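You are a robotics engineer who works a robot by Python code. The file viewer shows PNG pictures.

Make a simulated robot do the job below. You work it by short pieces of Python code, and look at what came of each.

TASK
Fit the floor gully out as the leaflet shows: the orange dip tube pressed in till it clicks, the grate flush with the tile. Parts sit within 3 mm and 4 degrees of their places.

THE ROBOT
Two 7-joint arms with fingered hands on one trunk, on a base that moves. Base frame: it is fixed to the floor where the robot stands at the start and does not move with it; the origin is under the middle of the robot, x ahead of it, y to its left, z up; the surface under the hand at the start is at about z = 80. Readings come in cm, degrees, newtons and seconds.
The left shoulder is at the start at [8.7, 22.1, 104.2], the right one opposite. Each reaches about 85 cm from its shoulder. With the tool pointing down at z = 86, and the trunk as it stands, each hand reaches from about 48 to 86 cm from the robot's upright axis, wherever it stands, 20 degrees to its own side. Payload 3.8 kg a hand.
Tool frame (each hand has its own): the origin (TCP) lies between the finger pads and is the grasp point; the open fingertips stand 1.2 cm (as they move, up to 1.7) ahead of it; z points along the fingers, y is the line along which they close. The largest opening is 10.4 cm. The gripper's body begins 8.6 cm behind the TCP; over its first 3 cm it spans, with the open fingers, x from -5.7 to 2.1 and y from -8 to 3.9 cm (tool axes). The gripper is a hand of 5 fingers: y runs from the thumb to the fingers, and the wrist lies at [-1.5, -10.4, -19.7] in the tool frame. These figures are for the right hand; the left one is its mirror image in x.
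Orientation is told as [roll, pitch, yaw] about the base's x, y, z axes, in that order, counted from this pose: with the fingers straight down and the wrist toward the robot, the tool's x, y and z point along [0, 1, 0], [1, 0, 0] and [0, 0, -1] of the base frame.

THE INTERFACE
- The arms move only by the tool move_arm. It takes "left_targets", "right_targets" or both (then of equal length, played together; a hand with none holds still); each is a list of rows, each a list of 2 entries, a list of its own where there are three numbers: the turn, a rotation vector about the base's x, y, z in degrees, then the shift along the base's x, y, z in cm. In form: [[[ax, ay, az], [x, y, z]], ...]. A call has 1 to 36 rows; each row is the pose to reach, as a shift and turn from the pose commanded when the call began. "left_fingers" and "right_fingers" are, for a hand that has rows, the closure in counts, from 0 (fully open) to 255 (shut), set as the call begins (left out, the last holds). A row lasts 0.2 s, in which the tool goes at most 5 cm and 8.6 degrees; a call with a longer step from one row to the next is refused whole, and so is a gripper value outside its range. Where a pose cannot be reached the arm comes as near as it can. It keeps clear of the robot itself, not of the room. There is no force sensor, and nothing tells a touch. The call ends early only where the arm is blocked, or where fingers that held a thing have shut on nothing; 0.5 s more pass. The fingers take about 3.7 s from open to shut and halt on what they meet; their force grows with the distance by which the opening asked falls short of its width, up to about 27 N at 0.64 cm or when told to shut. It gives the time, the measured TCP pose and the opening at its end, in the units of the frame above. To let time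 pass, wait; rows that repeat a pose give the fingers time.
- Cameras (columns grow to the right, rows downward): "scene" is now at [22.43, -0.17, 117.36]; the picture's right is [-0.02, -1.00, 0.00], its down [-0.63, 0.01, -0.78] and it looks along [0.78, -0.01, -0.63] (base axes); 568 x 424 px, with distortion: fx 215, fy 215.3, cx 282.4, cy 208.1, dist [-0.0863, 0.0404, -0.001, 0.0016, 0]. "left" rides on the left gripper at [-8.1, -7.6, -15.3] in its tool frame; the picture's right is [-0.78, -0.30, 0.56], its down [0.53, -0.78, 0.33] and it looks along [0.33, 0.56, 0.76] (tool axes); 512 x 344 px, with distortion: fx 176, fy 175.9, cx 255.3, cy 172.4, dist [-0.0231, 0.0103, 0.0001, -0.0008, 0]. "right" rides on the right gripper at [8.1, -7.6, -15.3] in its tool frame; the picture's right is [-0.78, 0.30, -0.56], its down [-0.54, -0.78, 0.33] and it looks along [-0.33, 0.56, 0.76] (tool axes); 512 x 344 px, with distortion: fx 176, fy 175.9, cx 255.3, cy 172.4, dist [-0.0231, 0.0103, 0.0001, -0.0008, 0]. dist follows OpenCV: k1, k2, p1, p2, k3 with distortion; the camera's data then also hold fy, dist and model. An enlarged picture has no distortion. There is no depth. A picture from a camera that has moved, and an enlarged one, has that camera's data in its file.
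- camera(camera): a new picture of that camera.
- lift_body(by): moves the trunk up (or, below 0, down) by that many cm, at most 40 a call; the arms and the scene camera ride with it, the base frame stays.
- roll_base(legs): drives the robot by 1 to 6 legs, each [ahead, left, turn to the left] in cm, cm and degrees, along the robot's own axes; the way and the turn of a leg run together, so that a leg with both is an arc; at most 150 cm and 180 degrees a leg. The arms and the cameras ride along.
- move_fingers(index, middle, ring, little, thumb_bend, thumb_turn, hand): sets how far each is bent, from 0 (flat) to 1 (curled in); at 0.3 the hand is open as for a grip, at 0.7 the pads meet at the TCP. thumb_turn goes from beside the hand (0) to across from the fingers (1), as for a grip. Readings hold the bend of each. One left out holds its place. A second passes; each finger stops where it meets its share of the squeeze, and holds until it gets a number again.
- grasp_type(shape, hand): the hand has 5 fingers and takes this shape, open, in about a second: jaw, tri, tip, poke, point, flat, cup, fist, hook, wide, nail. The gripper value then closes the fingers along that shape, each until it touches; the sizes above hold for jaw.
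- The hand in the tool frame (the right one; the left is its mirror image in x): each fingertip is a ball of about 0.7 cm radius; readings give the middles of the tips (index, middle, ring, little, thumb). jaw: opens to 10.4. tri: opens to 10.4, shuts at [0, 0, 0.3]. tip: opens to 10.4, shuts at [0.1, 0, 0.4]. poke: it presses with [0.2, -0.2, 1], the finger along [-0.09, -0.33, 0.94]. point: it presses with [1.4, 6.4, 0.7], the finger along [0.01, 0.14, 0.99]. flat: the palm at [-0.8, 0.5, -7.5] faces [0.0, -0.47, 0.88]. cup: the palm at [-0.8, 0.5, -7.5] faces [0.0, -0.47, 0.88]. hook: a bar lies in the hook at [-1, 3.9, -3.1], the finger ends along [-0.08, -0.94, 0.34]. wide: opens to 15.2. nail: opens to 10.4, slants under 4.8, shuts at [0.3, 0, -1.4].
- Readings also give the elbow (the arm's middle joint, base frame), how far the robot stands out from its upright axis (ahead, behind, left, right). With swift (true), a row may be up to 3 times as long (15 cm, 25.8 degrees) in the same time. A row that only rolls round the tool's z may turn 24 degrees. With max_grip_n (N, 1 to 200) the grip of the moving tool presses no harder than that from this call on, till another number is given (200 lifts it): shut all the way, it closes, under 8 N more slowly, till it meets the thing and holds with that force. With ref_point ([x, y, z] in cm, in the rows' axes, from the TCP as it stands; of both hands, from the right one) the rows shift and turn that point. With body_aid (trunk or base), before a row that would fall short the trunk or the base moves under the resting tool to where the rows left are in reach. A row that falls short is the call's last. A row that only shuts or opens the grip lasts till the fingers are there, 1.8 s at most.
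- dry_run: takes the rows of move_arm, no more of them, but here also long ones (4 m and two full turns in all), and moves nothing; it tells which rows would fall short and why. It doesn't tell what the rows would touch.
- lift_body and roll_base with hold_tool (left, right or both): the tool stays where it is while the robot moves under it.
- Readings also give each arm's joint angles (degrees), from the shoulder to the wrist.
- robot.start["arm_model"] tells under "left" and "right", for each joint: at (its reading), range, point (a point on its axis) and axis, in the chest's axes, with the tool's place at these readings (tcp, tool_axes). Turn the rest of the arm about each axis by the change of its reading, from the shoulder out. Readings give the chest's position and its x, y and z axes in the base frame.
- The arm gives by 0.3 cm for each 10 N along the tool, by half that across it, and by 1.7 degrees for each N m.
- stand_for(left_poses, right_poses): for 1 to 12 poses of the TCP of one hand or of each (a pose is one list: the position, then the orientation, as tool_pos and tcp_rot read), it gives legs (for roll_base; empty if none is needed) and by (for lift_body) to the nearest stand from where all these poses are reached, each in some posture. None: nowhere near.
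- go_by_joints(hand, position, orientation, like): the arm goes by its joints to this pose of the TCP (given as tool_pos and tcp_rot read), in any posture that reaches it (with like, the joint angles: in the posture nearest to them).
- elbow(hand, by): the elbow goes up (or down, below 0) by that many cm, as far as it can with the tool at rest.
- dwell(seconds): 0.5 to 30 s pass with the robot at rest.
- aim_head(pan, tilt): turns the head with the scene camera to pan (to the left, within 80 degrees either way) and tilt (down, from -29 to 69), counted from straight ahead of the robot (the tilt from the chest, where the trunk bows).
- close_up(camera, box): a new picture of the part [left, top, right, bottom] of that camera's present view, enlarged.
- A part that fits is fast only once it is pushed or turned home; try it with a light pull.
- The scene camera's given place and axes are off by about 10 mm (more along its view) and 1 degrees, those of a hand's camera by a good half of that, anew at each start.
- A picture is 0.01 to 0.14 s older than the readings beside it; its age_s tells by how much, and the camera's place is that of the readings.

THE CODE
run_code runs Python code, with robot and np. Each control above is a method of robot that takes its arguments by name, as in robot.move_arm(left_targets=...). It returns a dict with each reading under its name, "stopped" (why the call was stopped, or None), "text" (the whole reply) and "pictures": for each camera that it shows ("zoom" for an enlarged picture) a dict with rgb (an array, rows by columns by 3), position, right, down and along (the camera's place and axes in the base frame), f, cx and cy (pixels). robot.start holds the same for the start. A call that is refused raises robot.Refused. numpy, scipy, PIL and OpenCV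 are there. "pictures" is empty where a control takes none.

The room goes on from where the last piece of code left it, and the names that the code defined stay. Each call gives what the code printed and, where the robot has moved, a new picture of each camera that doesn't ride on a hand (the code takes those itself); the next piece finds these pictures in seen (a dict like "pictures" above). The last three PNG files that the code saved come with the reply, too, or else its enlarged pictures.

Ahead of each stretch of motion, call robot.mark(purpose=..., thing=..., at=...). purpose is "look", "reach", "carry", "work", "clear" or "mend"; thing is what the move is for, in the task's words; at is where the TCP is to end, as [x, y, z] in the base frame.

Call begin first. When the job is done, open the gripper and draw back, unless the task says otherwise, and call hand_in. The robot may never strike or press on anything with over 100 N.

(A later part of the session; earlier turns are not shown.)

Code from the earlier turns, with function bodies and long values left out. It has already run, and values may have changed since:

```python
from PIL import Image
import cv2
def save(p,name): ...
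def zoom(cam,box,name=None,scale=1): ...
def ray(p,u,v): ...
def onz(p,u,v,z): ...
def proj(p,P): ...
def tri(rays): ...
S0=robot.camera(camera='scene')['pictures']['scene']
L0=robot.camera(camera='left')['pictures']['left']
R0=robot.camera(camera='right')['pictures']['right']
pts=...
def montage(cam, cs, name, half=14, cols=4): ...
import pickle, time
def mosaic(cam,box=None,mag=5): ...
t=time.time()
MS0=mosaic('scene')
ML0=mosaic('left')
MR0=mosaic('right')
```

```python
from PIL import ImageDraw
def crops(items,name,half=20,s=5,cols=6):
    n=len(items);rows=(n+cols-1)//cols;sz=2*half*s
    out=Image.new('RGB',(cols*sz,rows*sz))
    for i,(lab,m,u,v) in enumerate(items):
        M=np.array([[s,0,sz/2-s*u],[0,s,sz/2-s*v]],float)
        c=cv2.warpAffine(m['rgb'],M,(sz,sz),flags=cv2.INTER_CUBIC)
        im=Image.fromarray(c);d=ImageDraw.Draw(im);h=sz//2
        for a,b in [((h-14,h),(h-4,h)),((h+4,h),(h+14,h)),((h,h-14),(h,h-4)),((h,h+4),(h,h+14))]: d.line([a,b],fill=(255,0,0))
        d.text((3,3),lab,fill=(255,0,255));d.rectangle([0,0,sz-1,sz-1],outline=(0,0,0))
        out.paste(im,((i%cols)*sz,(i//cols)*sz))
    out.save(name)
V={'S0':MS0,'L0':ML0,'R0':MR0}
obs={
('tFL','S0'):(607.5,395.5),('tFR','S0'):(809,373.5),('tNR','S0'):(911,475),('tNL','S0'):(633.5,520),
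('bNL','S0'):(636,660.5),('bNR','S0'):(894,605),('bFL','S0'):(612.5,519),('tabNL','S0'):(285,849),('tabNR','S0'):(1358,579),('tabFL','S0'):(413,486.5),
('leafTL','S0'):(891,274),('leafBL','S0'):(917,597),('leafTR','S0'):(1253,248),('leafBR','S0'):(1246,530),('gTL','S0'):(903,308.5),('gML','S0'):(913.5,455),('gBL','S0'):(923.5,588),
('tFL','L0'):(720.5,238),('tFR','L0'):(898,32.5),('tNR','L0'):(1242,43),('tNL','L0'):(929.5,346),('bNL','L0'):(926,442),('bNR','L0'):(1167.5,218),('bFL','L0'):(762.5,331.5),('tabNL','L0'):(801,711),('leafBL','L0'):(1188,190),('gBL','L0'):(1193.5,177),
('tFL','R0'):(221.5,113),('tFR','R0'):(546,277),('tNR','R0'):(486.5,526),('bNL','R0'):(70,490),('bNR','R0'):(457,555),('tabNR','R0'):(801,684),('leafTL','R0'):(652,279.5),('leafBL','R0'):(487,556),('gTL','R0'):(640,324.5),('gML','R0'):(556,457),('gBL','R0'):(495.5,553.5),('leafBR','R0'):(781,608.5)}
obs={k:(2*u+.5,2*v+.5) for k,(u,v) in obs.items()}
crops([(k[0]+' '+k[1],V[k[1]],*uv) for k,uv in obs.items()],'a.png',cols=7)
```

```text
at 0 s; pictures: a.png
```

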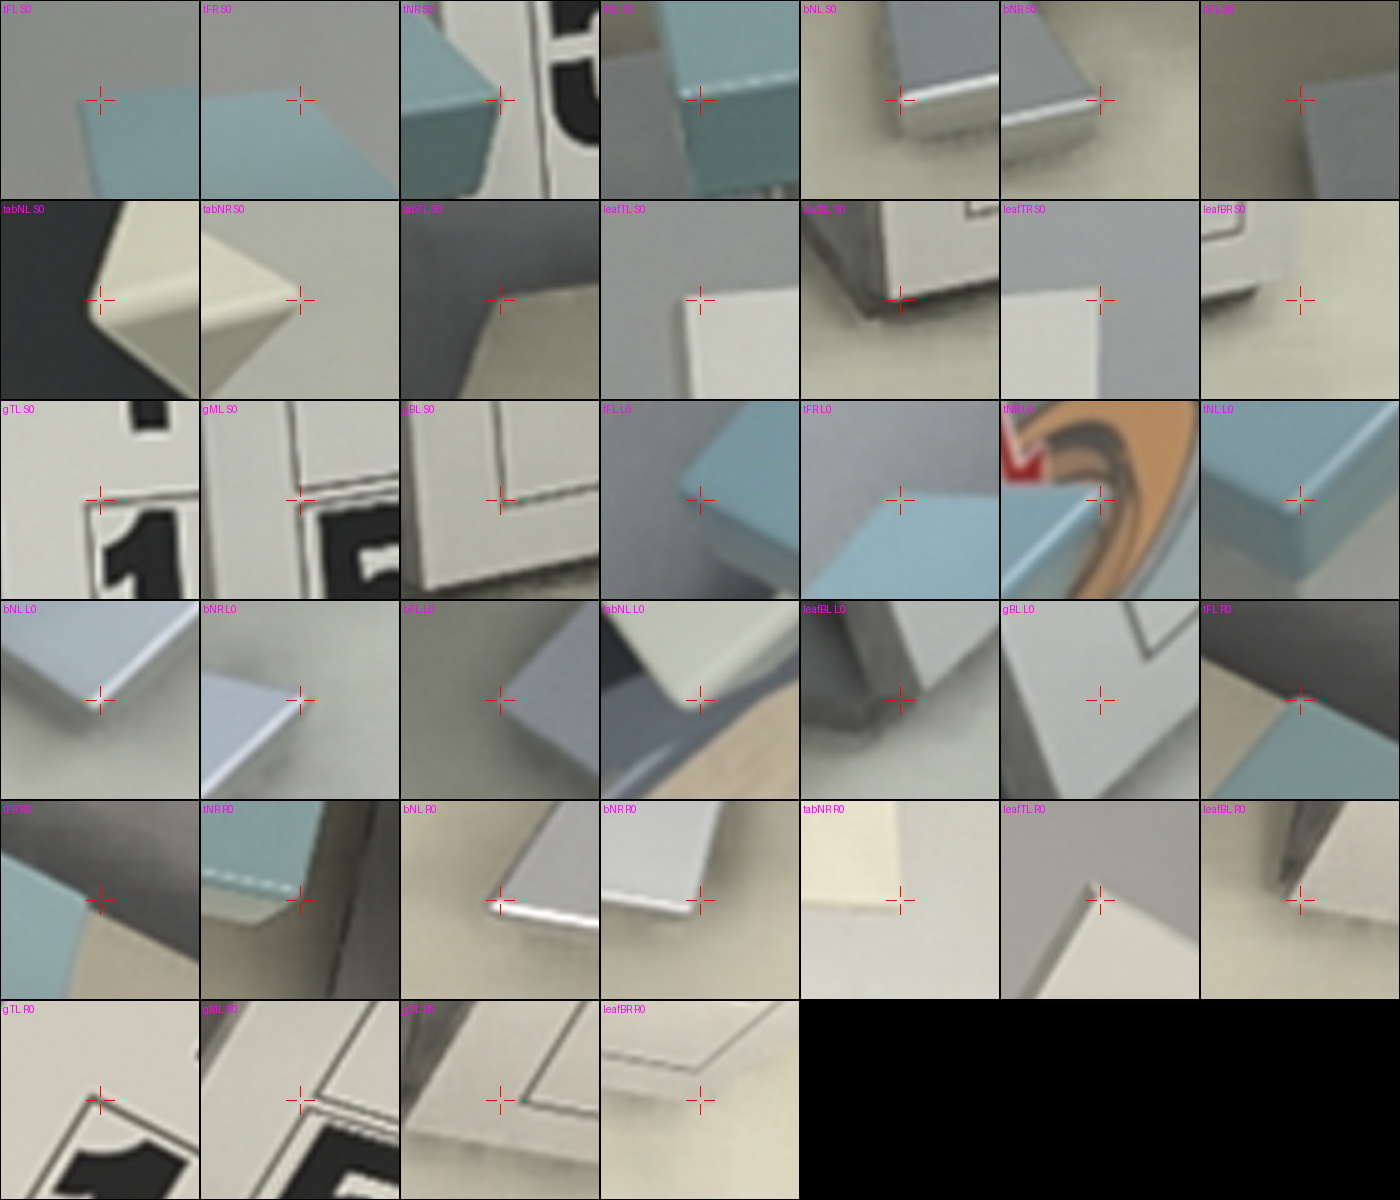

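```python
offs=[(-23,-1),(2,-14),(2,-2),(-22,-4),(-2,1),(0,1),(-4,-12),
(-15,10),(3,-7),(-3,-3),(-16,-3),(-10,-1),(-1,-11),(-15,-20),
(-14,4),(1,9),(4,4),(-23,-10),(-3,-9),(10,-12),(-8,14),
(-7,11),(8,-6),(-1,4),(-12,15),(24,-8),(47,-41),(0,-6),
(-11,1),(4,-7),(-12,6),(-7,11),(3,11),(-3,-13),(-12,6),
(-7,-3),(8,8),(22,1),(0,5)]
for (k,uv),o in zip(list(obs.items()),offs): obs[k]=(uv[0]+o[0]/5,uv[1]+o[1]/5)
from scipy.optimize import least_squares
from scipy.spatial.transform import Rotation as Rot
def camR(p):
    R=np.c_[p['right'],p['down'],p['along']]; U,_,Vt=np.linalg.svd(R); return U@Vt
def corr(p,e,ev=None):
    R=camR(p); q=dict(p)
    pos=np.array(p['position'])+R@e[:3]; R2=R@Rot.from_rotvec(e[3:6],degrees=True).as_matrix()
    if ev is not None:
        pos=pos+ev[:3]; R2=Rot.from_rotvec(ev[3:6],degrees=True).as_matrix()@R2
    q.update(position=pos,right=R2[:,0],down=R2[:,1],along=R2[:,2])
    if len(e)>6: q['f']=p['f']*(1+e[6]/100)
    if len(e)>6 and 'fy' in p: q['fy']=p['fy']*(1+e[6]/100)
    return q
def stand_pts(g):
    cx,cy,zt,yaw,h,bw,bd,zb=g
    a=np.radians(yaw);ex=np.array([np.cos(a),np.sin(a),0]);ey=np.array([-np.sin(a),np.cos(a),0]);P={}
    for n,sx,sy in [('FL',1,1),('FR',1,-1),('NL',-1,1),('NR',-1,-1)]:
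        P['t'+n]=np.array([cx,cy,zt])+h*(sx*ex+sy*ey); P['b'+n]=np.array([cx,cy,zb])+bd*sx*ex+bw*sy*ey
    return P
def BA(verbose=True,sv=(0.04,0.05),fs=0.3):
    global E,EV,G,PT,C
    views=sorted({k[1] for k in obs}); g0=np.array([64.6,-.8,95.7,16,10.7,12.3,10.7,80.5])
    sp=stand_pts(g0)
    free=[n for n in sorted({k[0] for k in obs}) if n not in sp and sum(k[0]==n for k in obs)>1]
    X0=[tri([ray(V[k[1]],*uv) for k,uv in obs.items() if k[0]==n])[0] for n in free]
    cams=['scene','left','right']
    def un(x):
        E={c:x[7*i:7*i+7] for i,c in enumerate(cams)};o=21
        EV={v:x[o+6*i:o+6*i+6] for i,v in enumerate(views)};o+=6*len(views)
        g=x[o:o+8];o+=8;P=stand_pts(g);P.update({n:x[o+3*i:o+3*i+3] for i,n in enumerate(free)})
        return E,EV,g,P
    def res(x,det=False):
        E,EV,g,P=un(x);C={v:corr(V[v],E[V[v]['cam']],EV[v]) for v in views};r=[];D={}
        for (n,v),uv in obs.items():
            if n in P:
                d=proj(C[v],P[n])[0]-uv;D[(n,v)]=d;r+=list(d/(3 if n.startswith('tab') or n=='leafBR' else 0.8))
        if det: return D,C
        for c in cams:
            s=1 if c=='scene' else .55
            r+=list(E[c]/(np.array([.6*s,.6*s,1*s,.6*s,.6*s,.6*s,fs])))
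        for v in views: r+=list(EV[v]/np.repeat(V[v].get('sv',sv),3))
        return np.array(r)
    x0=np.r_[np.zeros(21+6*len(views)),g0,np.ravel(X0)]
    s=least_squares(res,x0,loss='soft_l1',f_scale=2.5)
    E,EV,G,PT=un(s.x);D,C=res(s.x,True)
    sd=np.sqrt(np.diag(np.linalg.inv(s.jac.T@s.jac)))
    if verbose:
        print('cost',s.cost,'n',len(D));
        for i,c in enumerate(cams):print(c,E[c],'+-',sd[7*i:7*i+7])
        o=21+6*len(views);print('G',G,'+-',sd[o:o+8])
        print('big',{k:d.round(1) for k,d in D.items() if np.abs(d).max()>1.6})
BA()
for n,p in PT.items(): print(n,p)
```

```text
cost 12.058972349024831 n 37
scene [ 0.17  0.35 -1.3  -0.08 -1.21 -0.35  0.07] +- [0.26 0.4  0.41 0.11 0.2  0.16 0.28]
left [-0.15 -0.32  0.78  0.28 -0.1  -0.19  0.14] +- [0.27 0.29 0.38 0.16 0.11 0.19 0.2 ]
right [-0.08  0.19 -0.43 -0.45  0.02 -0.06 -0.01] +- [0.3  0.25 0.42 0.16 0.12 0.18 0.26]
G [64.96 -0.29 95.49 15.71 10.93 12.43 10.89 80.51] +- [0.55 0.26 0.65 0.23 0.19 0.21 0.19 0.88]
big {}
tFL [72.53 13.19 95.49]
bFL [72.08 14.62 80.51]
tFR [78.45 -7.86 95.49]
bFR [78.81 -9.31 80.51]
tNL [51.48  7.27 95.49]
bNL [51.11  8.72 80.51]
tNR [ 57.4  -13.78  95.49]
bNR [ 57.85 -15.21  80.51]
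gBL [ 59.54 -18.4   81.11]
gML [ 65.81 -16.69  92.34]
gTL [ 72.15 -14.92 103.75]
leafBL [ 58.96 -17.62  80.51]
leafBR [ 70.07 -57.74  80.52]
leafTL [ 73.46 -13.62 106.38]
tabNL [35.83 29.67 80.11]
tabNR [ 62.17 -63.89  80.05]
at 0 s; pictures: none, as the robot has not moved
```

```python
def H(v,u,w): return (C[v],2*u+.5,2*w+.5)
print('tabFL',onz(C['S0'],*obs[('tabFL','S0')],80.1))
print('far edge',onz(*H('S0',895,421),80.1),onz(*H('R0',600,303),80.1),onz(*H('R0',100,52),80.1))
print('shelf foot near',onz(*H('S0',523,1060),0),onz(*H('L0',908,655),0))
print('shelf board far corner',tri([ray(*H('S0',305,383)),ray(*H('L0',525,470))]))
print('leaf foot far',onz(*H('R0',524,390),80.4))
print('cup bottom', onz(*H('L0',963,28),80.1),onz(*H('L0',985,35),80.1),onz(*H('L0',1010,24),80.1),onz(*H('L0',1028,3),80.1),onz(*H('S0',893,440),80.1))
print('base front',onz(*H('L0',1100,690),25),onz(*H('L0',1000,790),25),onz(*H('R0',100,780),25),onz(*H('R0',265,850),25))
def cut(m,box,name,s=1,ov=None):
    l,t,r,b=[int(x) for x in box]
    M=np.array([[s,0,-s*l],[0,s,-s*t]],float)
    img=cv2.warpAffine(m['rgb'],M,(int((r-l)*s),int((b-t)*s)),flags=cv2.INTER_CUBIC if s>=1 else cv2.INTER_AREA)
    q=dict(m);q.update(rgb=img,f=m['f']*s,cx=(m['cx']-l)*s,cy=(m['cy']-t)*s)
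    show(q,name,ov);return q
def show(q,name,ov=None,gamma=1):
    img=np.ascontiguousarray((255*(q['rgb']/255.)**gamma).astype(np.uint8))
    cols=[(255,0,0),(0,255,0),(255,255,0),(0,255,255),(255,0,255),(255,128,0)]
    for i,P in enumerate(ov or []):
        for u,v in proj(q,P):
            if abs(u)<1e4 and abs(v)<1e4: cv2.circle(img,(int(u*16),int(v*16)),16,cols[i%6],-1,cv2.LINE_AA,4)
    if name: Image.fromarray(img).save(name)
    return img
def look(m,P,w,size=800):
    # virtual pinhole view aimed at P, w cm across, world-up is up
    o=np.array(m['position']);a=np.array(P,float)-o;dist=np.linalg.norm(a);a/=dist
    r=np.cross(a,[0,0,1.]);r/=np.linalg.norm(r);d=np.cross(a,r);f=size*dist/w
    K2=np.array([[f,0,size/2],[0,f,size/2],[0,0,1]]);K1=np.array([[m['f'],0,m['cx']],[0,m['f'],m['cy']],[0,0,1]])
    Hh=K1@camR(m).T@np.c_[r,d,a]@np.linalg.inv(K2)
    img=cv2.warpPerspective(m['rgb'],Hh,(size,size),flags=cv2.INTER_CUBIC|cv2.WARP_INVERSE_MAP)
    return dict(rgb=img,position=o,right=r,down=d,along=a,f=f,cx=size/2,cy=size/2)
def circ(c,r,z=None,n=60):
    t=np.linspace(0,2*np.pi,n,endpoint=False);z=c[2] if z is None else z
    return np.c_[c[0]+r*np.cos(t),c[1]+r*np.sin(t),np.full(n,z)]
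qR=look(C['R0'],[G[0],G[1],93],16,1000);show(qR,'a.png',gamma=.6)
qS=look(C['S0'],[G[0],G[1],90],20,1000);show(qS,'b.png',gamma=.6)
qL=look(C['L0'],[G[0],G[1],93],16,1000);show(qL,'c.png',gamma=.6);
```

```text
tabFL [79.57 41.87 80.1 ]
far edge [ 97.9  -24.37  80.1 ] [ 96.36 -15.22  80.1 ] [82.42 32.72 80.1 ]
shelf foot near [35.83 34.25  0.  ] [36.77 27.39  0.  ]
shelf board far corner (array([ 57.43,  32.73, 102.9 ]), [2.01, 2.01])
leaf foot far [ 77.1  -12.58  80.4 ]
cup bottom [ 92.54 -23.04  80.1 ] [ 89.11 -23.14  80.1 ] [ 87.92 -24.98  80.1 ] [ 88.77 -27.47  80.1 ] [ 91.78 -22.71  80.1 ]
base front [24.55  3.91 25.  ] [16.78 23.52 25.  ] [24.21  2.99 25.  ] [ 20.88 -20.06  25.  ]
at 0 s; pictures: a.png, b.png, c.png
```

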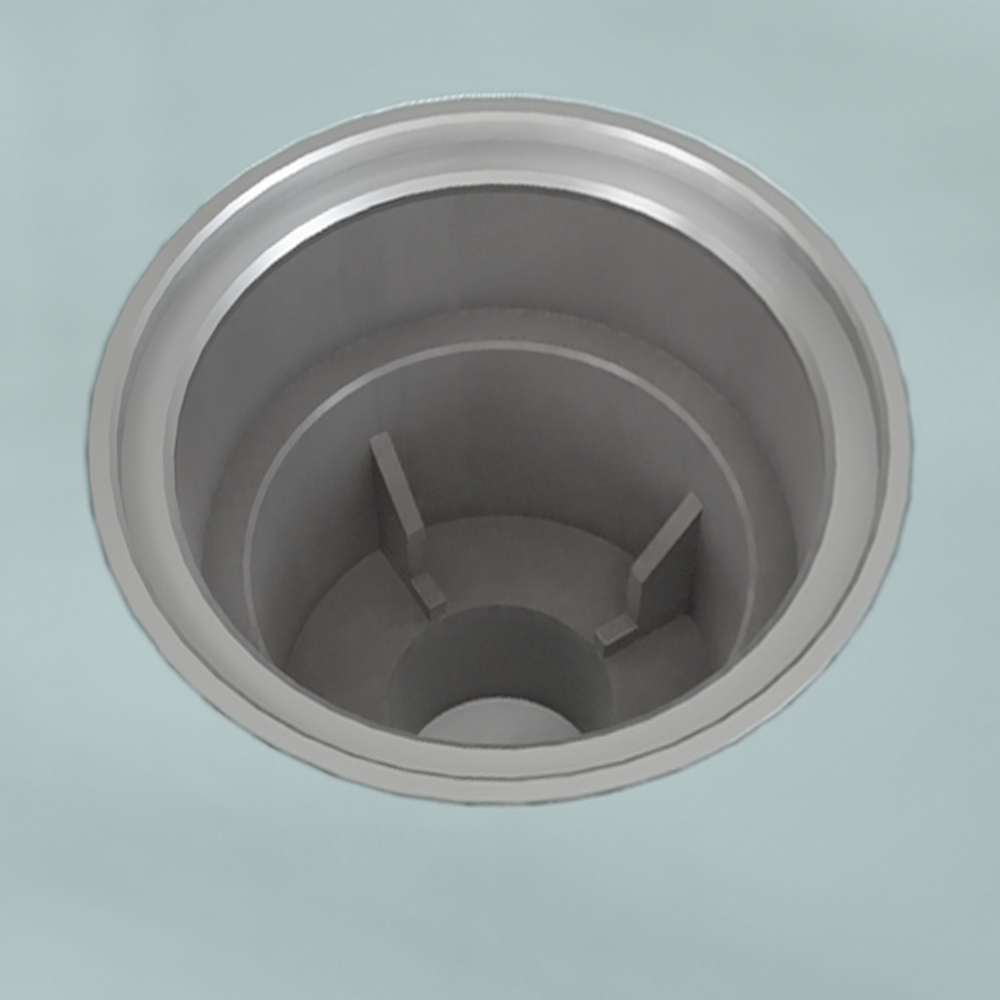

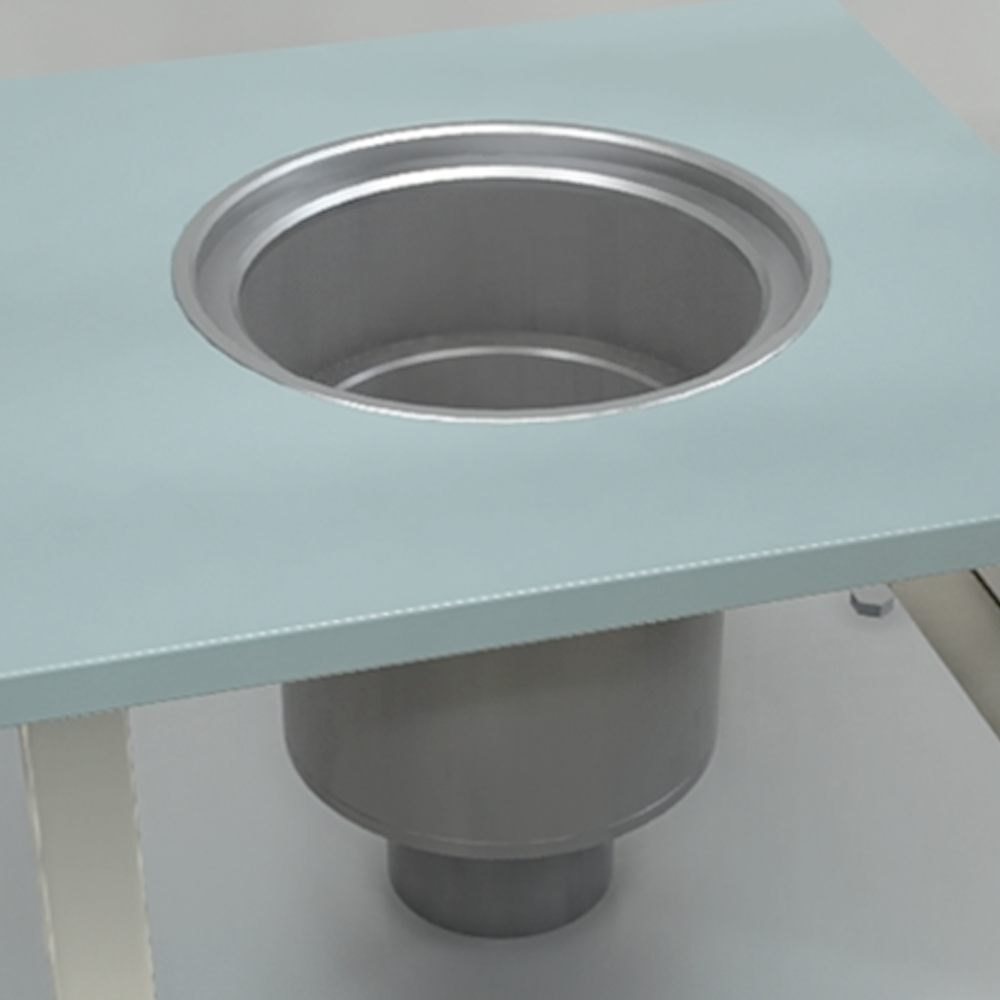

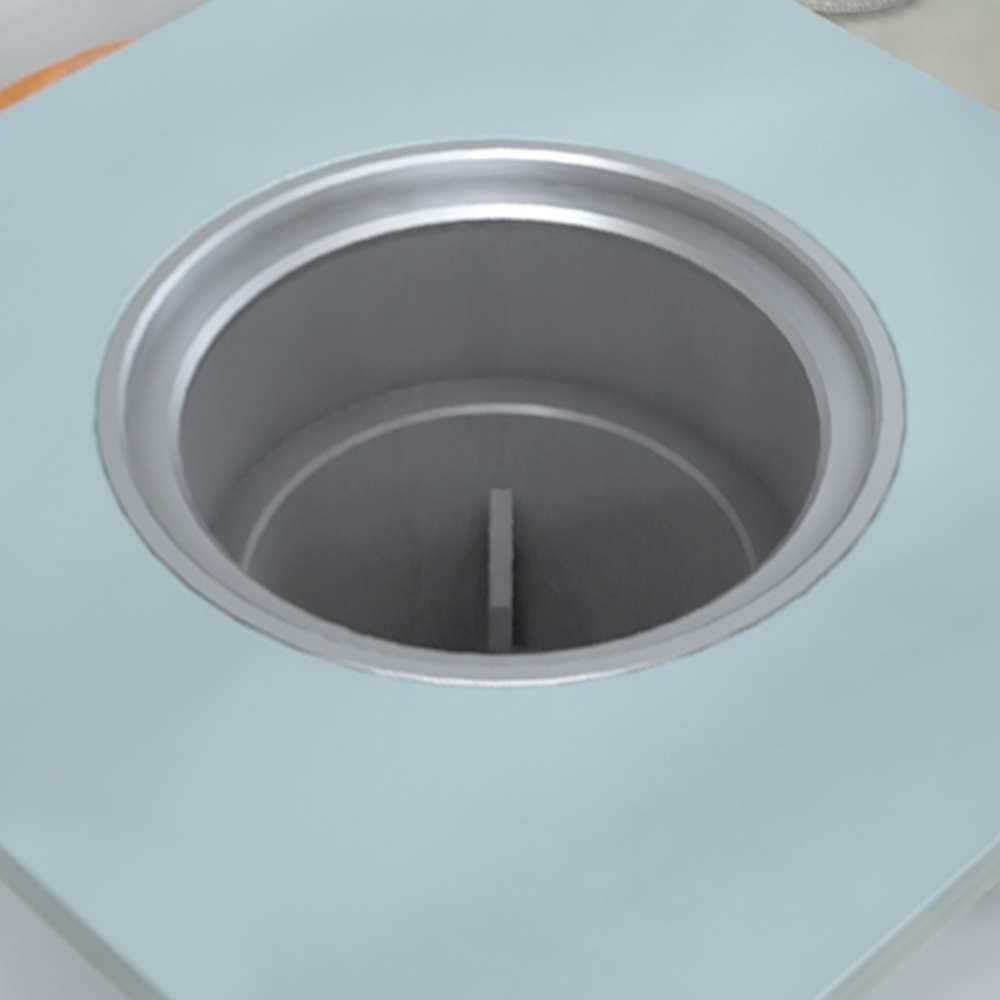

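```python
def fitc(items,c=None,z=None,r=None,x0=None):
    # items: list of (view,[(u,v)..]); fits a horizontal circle
    def un(x):
        x=list(x);cc=c if c is not None else (x.pop(0),x.pop(0));zz=z if z is not None else x.pop(0);rr=r if r is not None else x.pop(0);return cc,zz,rr
    def res(x):
        cc,zz,rr=un(x);return [np.hypot(*(onz(q,u,v,zz)[:2]-cc[:2]))-rr for q,uv in items for u,v in uv]
    z0=z if z is not None else (x0 or 90)
    m=np.mean([onz(q,u,v,z0) for q,uv in items for u,v in uv],0)
    x=([] if c is not None else list(m[:2]))+([] if z is not None else [z0])+([] if r is not None else [3])
    s=least_squares(res,x);cc,zz,rr=un(s.x);return np.array([cc[0],cc[1],zz,rr,np.abs(s.fun).max()])
gc=G[:2]
print('outer',fitc([(qR,[(86,440),(913,440),(500,95),(500,805)]),(qS,[(171,265),(831,265),(500,121),(500,422)]),(qL,[(95,415),(905,415),(500,139),(500,686)])]))
print('recess',fitc([(qR,[(110,445),(890,445),(500,110),(500,777)])],c=gc))
print('recess2',fitc([(qR,[(121,450),(878,450),(500,142)])],c=gc))
print('bore top',fitc([(qR,[(175,470),(825,470),(500,184)]),(qL,[(180,445),(821,445),(500,219)])],c=gc))
print('ledge out',fitc([(qR,[(203,560),(797,560),(500,307)]),(qL,[(500,377)]),(qS,[(500,332)])],c=gc))
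print('ledge in',fitc([(qR,[(247,570),(753,570),(500,345)]),(qL,[(500,408)]),(qS,[(500,350)])],c=gc))
print('floor',fitc([(qR,[(500,514),(295,645),(706,645),(380,550)])],c=gc))
print('outlet',fitc([(qR,[(500,604),(388,705),(612,705)])],c=gc))
def rz(P): return np.array([np.hypot(*(P[:2]-gc)),P[2]])
print('rib top',rz(tri([ray(qR,697,497),ray(qL,501,490)])[0]),'rib knee',rz(tri([ray(qR,636,576),ray(qL,501,606)])[0]))
def mont(qs,name,gamma=1,ovs=None,cols=None):
    ims=[show(q,None,ovs,gamma) for q in qs];cols=cols or len(ims)
    while len(ims)%cols: ims.append(np.zeros_like(ims[0]))
    Image.fromarray(np.vstack([np.hstack(ims[i:i+cols]) for i in range(0,len(ims),cols)])).save(name)
Pb=tri([ray(*H('S0',482,486)),ray(*H('L0',635,380)),ray(*H('R0',48,60))])[0]
Pr=tri([ray(*H('S0',519,543)),ray(*H('L0',715,404))])[0]
Pg=tri([ray(*H('S0',517,675)),ray(*H('L0',835,510))])[0]
print(Pb,Pr,Pg)
qb=[look(C[v],Pb,8,500) for v in ['S0','L0','R0']];mont(qb,'a.png',.7)
qr=[look(C[v],Pr,14,600) for v in ['S0','L0','R0']];mont(qr,'b.png',.6)
qg=[look(C[v],Pg,14,800) for v in ['S0','L0']];mont(qg,'c.png')
```

```text
outer [64.98 -0.3  95.46  6.19  0.07]
recess [64.96 -0.29 95.58  5.83  0.  ]
recess2 [64.96 -0.29 94.81  5.78  0.01]
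bore top [64.96 -0.29 94.73  4.97  0.01]
ledge out [64.96 -0.29 91.11  4.98  0.04]
ledge in [64.96 -0.29 91.07  4.23  0.02]
floor [64.96 -0.29 84.99  4.18  0.04]
outlet [ 64.96  -0.29 124.75  17.94   0.  ]
rib top [ 4.19 89.13] rib knee [ 2.97 87.36]
[77.69 31.89 81.34] [66.67 23.64 81.17] [49.36 18.37 80.87]
at 0 s; pictures: a.png, b.png, c.png
```

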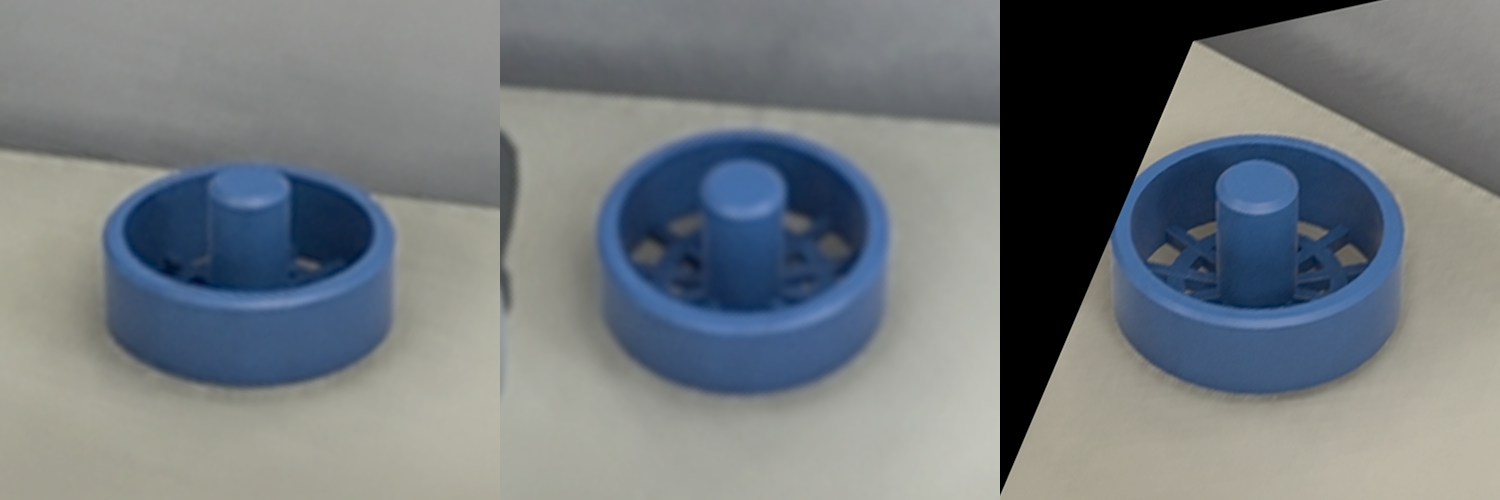

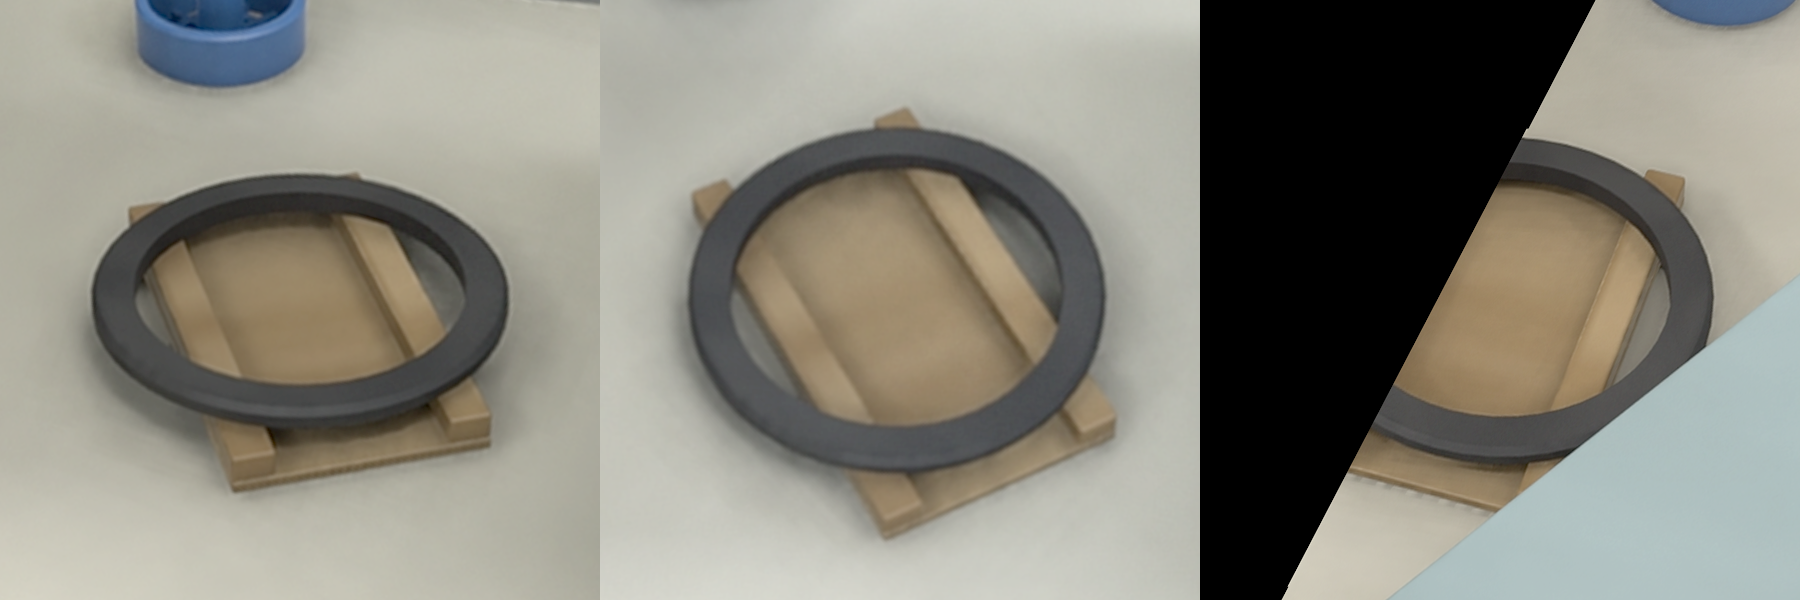

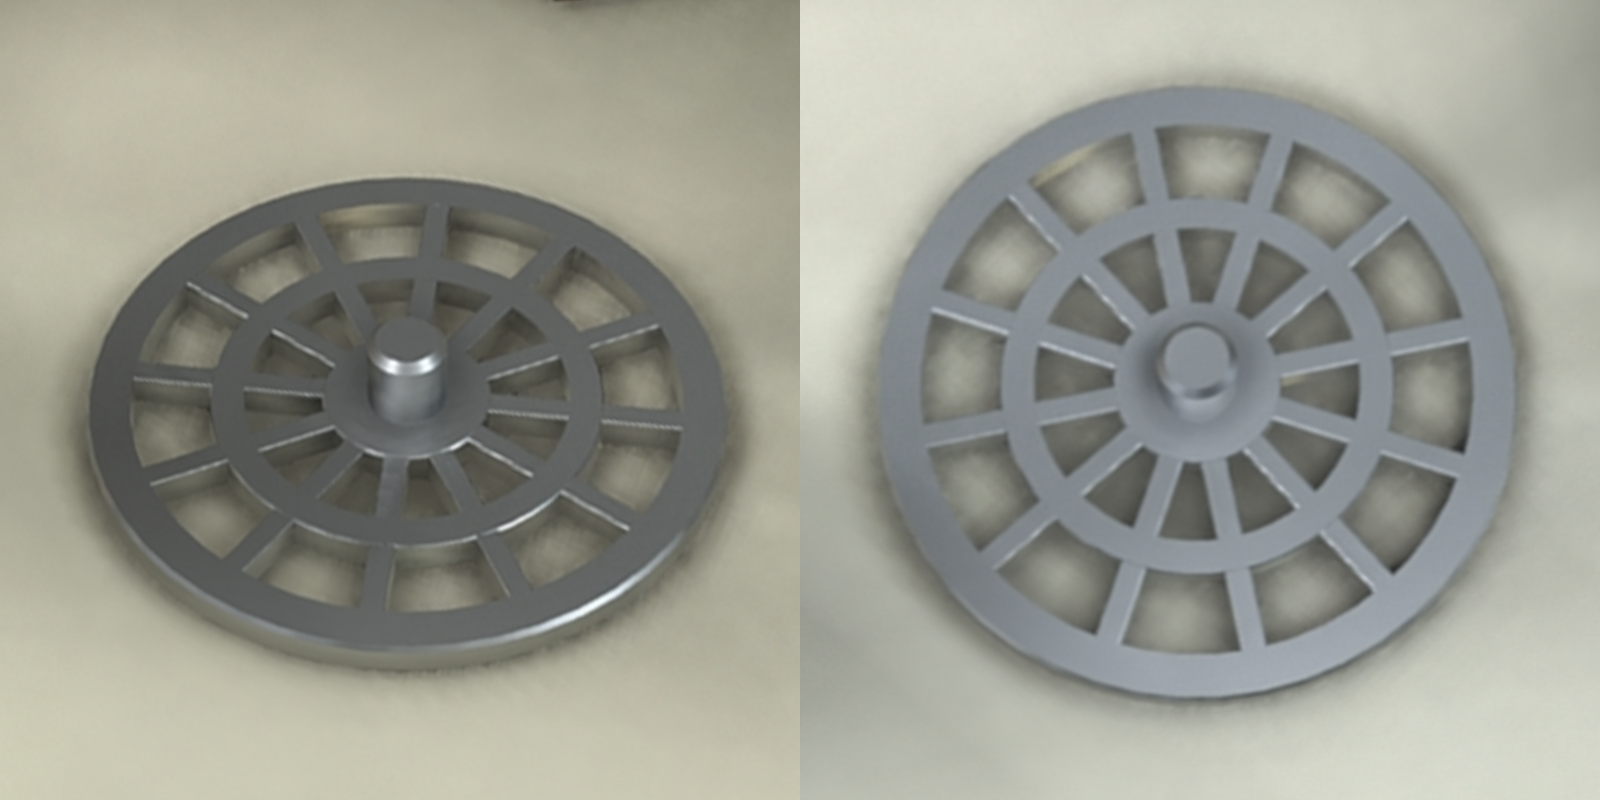

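```python
print('blue rim',fitc([(qb[0],[(103,238),(396,238),(250,163),(250,308)]),(qb[1],[(97,232),(390,232),(243,128),(243,337)]),(qb[2],[(405,232),(258,134),(258,328)])],x0=82))
print('blue knob',fitc([(qb[0],[(209,188),(291,188),(250,208)]),(qb[1],[(201,188),(286,188),(243,158),(243,218)]),(qb[2],[(216,187),(299,187),(258,159),(258,214)])],x0=82))
print('ring out',fitc([(qr[0],[(93,297),(508,297),(300,174)]),(qr[1],[(89,297),(505,297),(297,127)]),(qr[2],[(513,297),(330,139)])],x0=82))
print('ring in',fitc([(qr[0],[(135,292),(466,292),(300,384),(300,192)]),(qr[1],[(131,293),(462,293),(297,426)]),(qr[2],[(470,293),(300,416)])],x0=82))
print('grate',fitc([(qg[0],[(89,415),(726,415),(408,177),(408,650)]),(qg[1],[(80,390),(717,390),(398,86),(398,694)])],x0=81))
print('grate mid',fitc([(qg[0],[(212,400),(603,400),(408,256),(408,545)]),(qg[1],[(202,387),(594,387),(398,198),(398,573)])],x0=81))
print('grate knob',fitc([(qg[0],[(369,346),(446,346),(408,375)]),(qg[1],[(360,362),(436,362),(398,398),(398,325)])],x0=81))
print('cradle',[tri([ray(qr[0],*a),ray(qr[1],*b)])[0] for a,b in [((232,459),(285,518)),((490,415),(515,416)),((129,209),(92,191)),((358,173),(307,107))]])
for P in [[91.3,-25.7,86],[86,0,89],[65,0,91]]:
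    for yaw in [0,30,-30]:
        print(P,yaw,robot.stand_for(right_poses=[P+[0,0,yaw]])['text'],'|',robot.stand_for(left_poses=[P+[0,0,yaw]])['text'])
```

```text
blue rim [78.02 32.13 81.42  2.38  0.06]
blue knob [78.07 32.16 82.26  0.68  0.08]
ring out [66.88 23.76 81.39  4.84  0.02]
ring in [66.84 23.75 81.51  3.86  0.04]
grate [49.84 18.52 80.45  5.63  0.02]
grate mid [49.78 18.5  80.57  3.46  0.02]
grate knob [49.78 18.51 81.76  0.66  0.02]
cradle [array([61.15, 22.4 , 80.83]), array([65.2 , 18.11, 80.79]), array([68.74, 29.53, 80.68]), array([72.72, 25.19, 80.77])]
[91.3, -25.7, 86] 0 legs: [[22.5, -7.5, 0.0]]
by: 0.0 | legs: [[30.0, -22.5, 0.0]]
by: 0.0
[91.3, -25.7, 86] 30 legs: [[30.0, -7.5, 0.0]]
by: 0.0 | legs: [[30.0, -30.0, 0.0]]
by: 0.0
[91.3, -25.7, 86] -30 legs: [[30.0, -7.5, 0.0]]
by: 0.0 | legs: [[30.0, -22.5, 0.0]]
by: 0.0
[86, 0, 89] 0 legs: [[15.0, 0.0, 0.0], [0.0, 0.0, 15.0]]
by: 0.0 | legs: [[22.5, -7.5, 0.0]]
by: 0.0
[86, 0, 89] 30 legs: [[15.0, 0.0, 0.0], [0.0, 0.0, 15.0]]
by: -10.0 | legs: [[22.5, -7.5, 0.0]]
by: 0.0
[86, 0, 89] -30 legs: [[15.0, 0.0, 0.0], [0.0, 0.0, 30.0]]
by: 0.0 | legs: [[22.5, -7.5, 0.0]]
by: 0.0
[65, 0, 91] 0 legs: []
by: -10.0 | legs: []
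by: -10.0
[65, 0, 91] 30 legs: []
by: -10.0 | legs: [[7.5, 0.0, 0.0]]
by: 0.0
[65, 0, 91] -30 legs: [[7.5, 0.0, 0.0]]
by: 0.0 | legs: []
by: -10.0
at 0 s; pictures: scene
```

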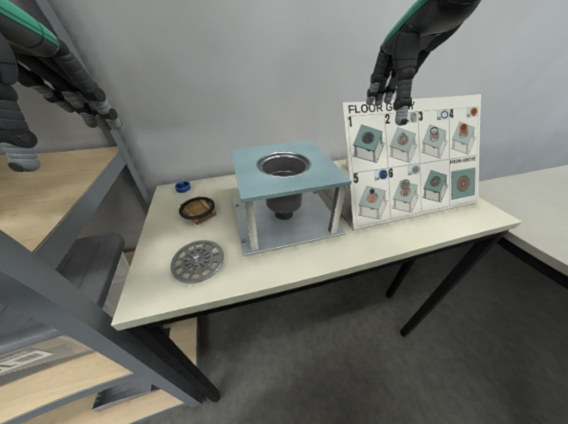

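```python
A=np.radians(G[3]);EU=np.array([np.cos(A),np.sin(A),0]);EW=np.array([-np.sin(A),np.cos(A),0]);EZ=np.array([0,0,1.])
def uw(P): P=np.asarray(P,float);return np.stack([P@EU,P@EW,P@EZ],-1)
def xyz(u,w,z): return u*EU+w*EW+z*EZ
def plane_view(m,O,ex,ey,W,Hh,ppc):
    K1=np.array([[m['f'],0,m['cx']],[0,m['f'],m['cy']],[0,0,1]])
    Hm=K1@camR(m).T@np.c_[ex/ppc,ey/ppc,O-m['position']]
    return cv2.warpPerspective(m['rgb'],Hm,(int(W*ppc),int(Hh*ppc)),flags=cv2.INTER_CUBIC|cv2.WARP_INVERSE_MAP)
ex=PT['leafBR']-PT['leafBL'];Wl=np.linalg.norm(ex);ex/=Wl;ey=PT['leafBL']-PT['leafTL'];Hl=np.linalg.norm(ey);ey/=Hl
m6=corr(mosaic('scene',[340,90,490,230],6),E['scene'],EV['S0'])
Image.fromarray(plane_view(m6,PT['leafTL'],ex,ey,Wl,Hl,45)).save('a.png')
Image.fromarray(np.hstack([plane_view(m6,PT['leafTL']+ex*a+ey*b,ex,ey,5,5,110) for a,b in [(16,3),(36.5,3),(34,6.5)]])).save('b.png')
# shelf hypothesis overlay
def seg(a,b,n=60): return np.linspace(a,b,n)
print('foot',[uw(onz(*H('S0',*p),0)) for p in [(523,1058),(498,1067)]], 'legs',uw(onz(*H('S0',562,1050),0)),uw(onz(*H('S0',1010,772),0)))
def onplane(p,u,v,n,d0):
    o,d=ray(p,u,v);return o+d*(d0-o@n)/(d@n)
for w0 in [23.3]:
    print('on side plane',[uw(onplane(*H('S0',*p),EW,w0)) for p in [(5,595),(290,835),(307,385),(130,0),(398,520),(75,0),(100,650)]])
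    print('L',[uw(onplane(*H('L0',*p),EW,w0)) for p in [(370,768),(770,680),(470,865),(0,143),(0,172),(0,207),(525,470)]])
```

```text
foot [array([44.01, 23.28,  0.  ]), array([43.99, 27.06,  0.  ])] legs [43.32 17.24  0.  ] [ 64.01 -82.31   0.  ]
on side plane [array([47.86, 23.3 , 99.64]), array([47.71, 23.3 , 73.21]), array([85.35, 23.3 , 95.23]), array([ 89.03,  23.3 , 124.53]), array([90.52, 23.3 , 73.75]), array([ 81.64,  23.3 , 123.73]), array([48.9 , 23.3 , 94.33])]
L [array([ 47.72,  23.3 , 113.28]), array([47.38, 23.3 , 68.45]), array([ 43.61,  23.3 , 110.02]), array([ 89.39,  23.3 , 132.3 ]), array([ 85.  ,  23.3 , 131.18]), array([ 80.43,  23.3 , 130.02]), array([73.25, 23.3 , 94.46])]
at 0 s; pictures: a.png, b.png
```

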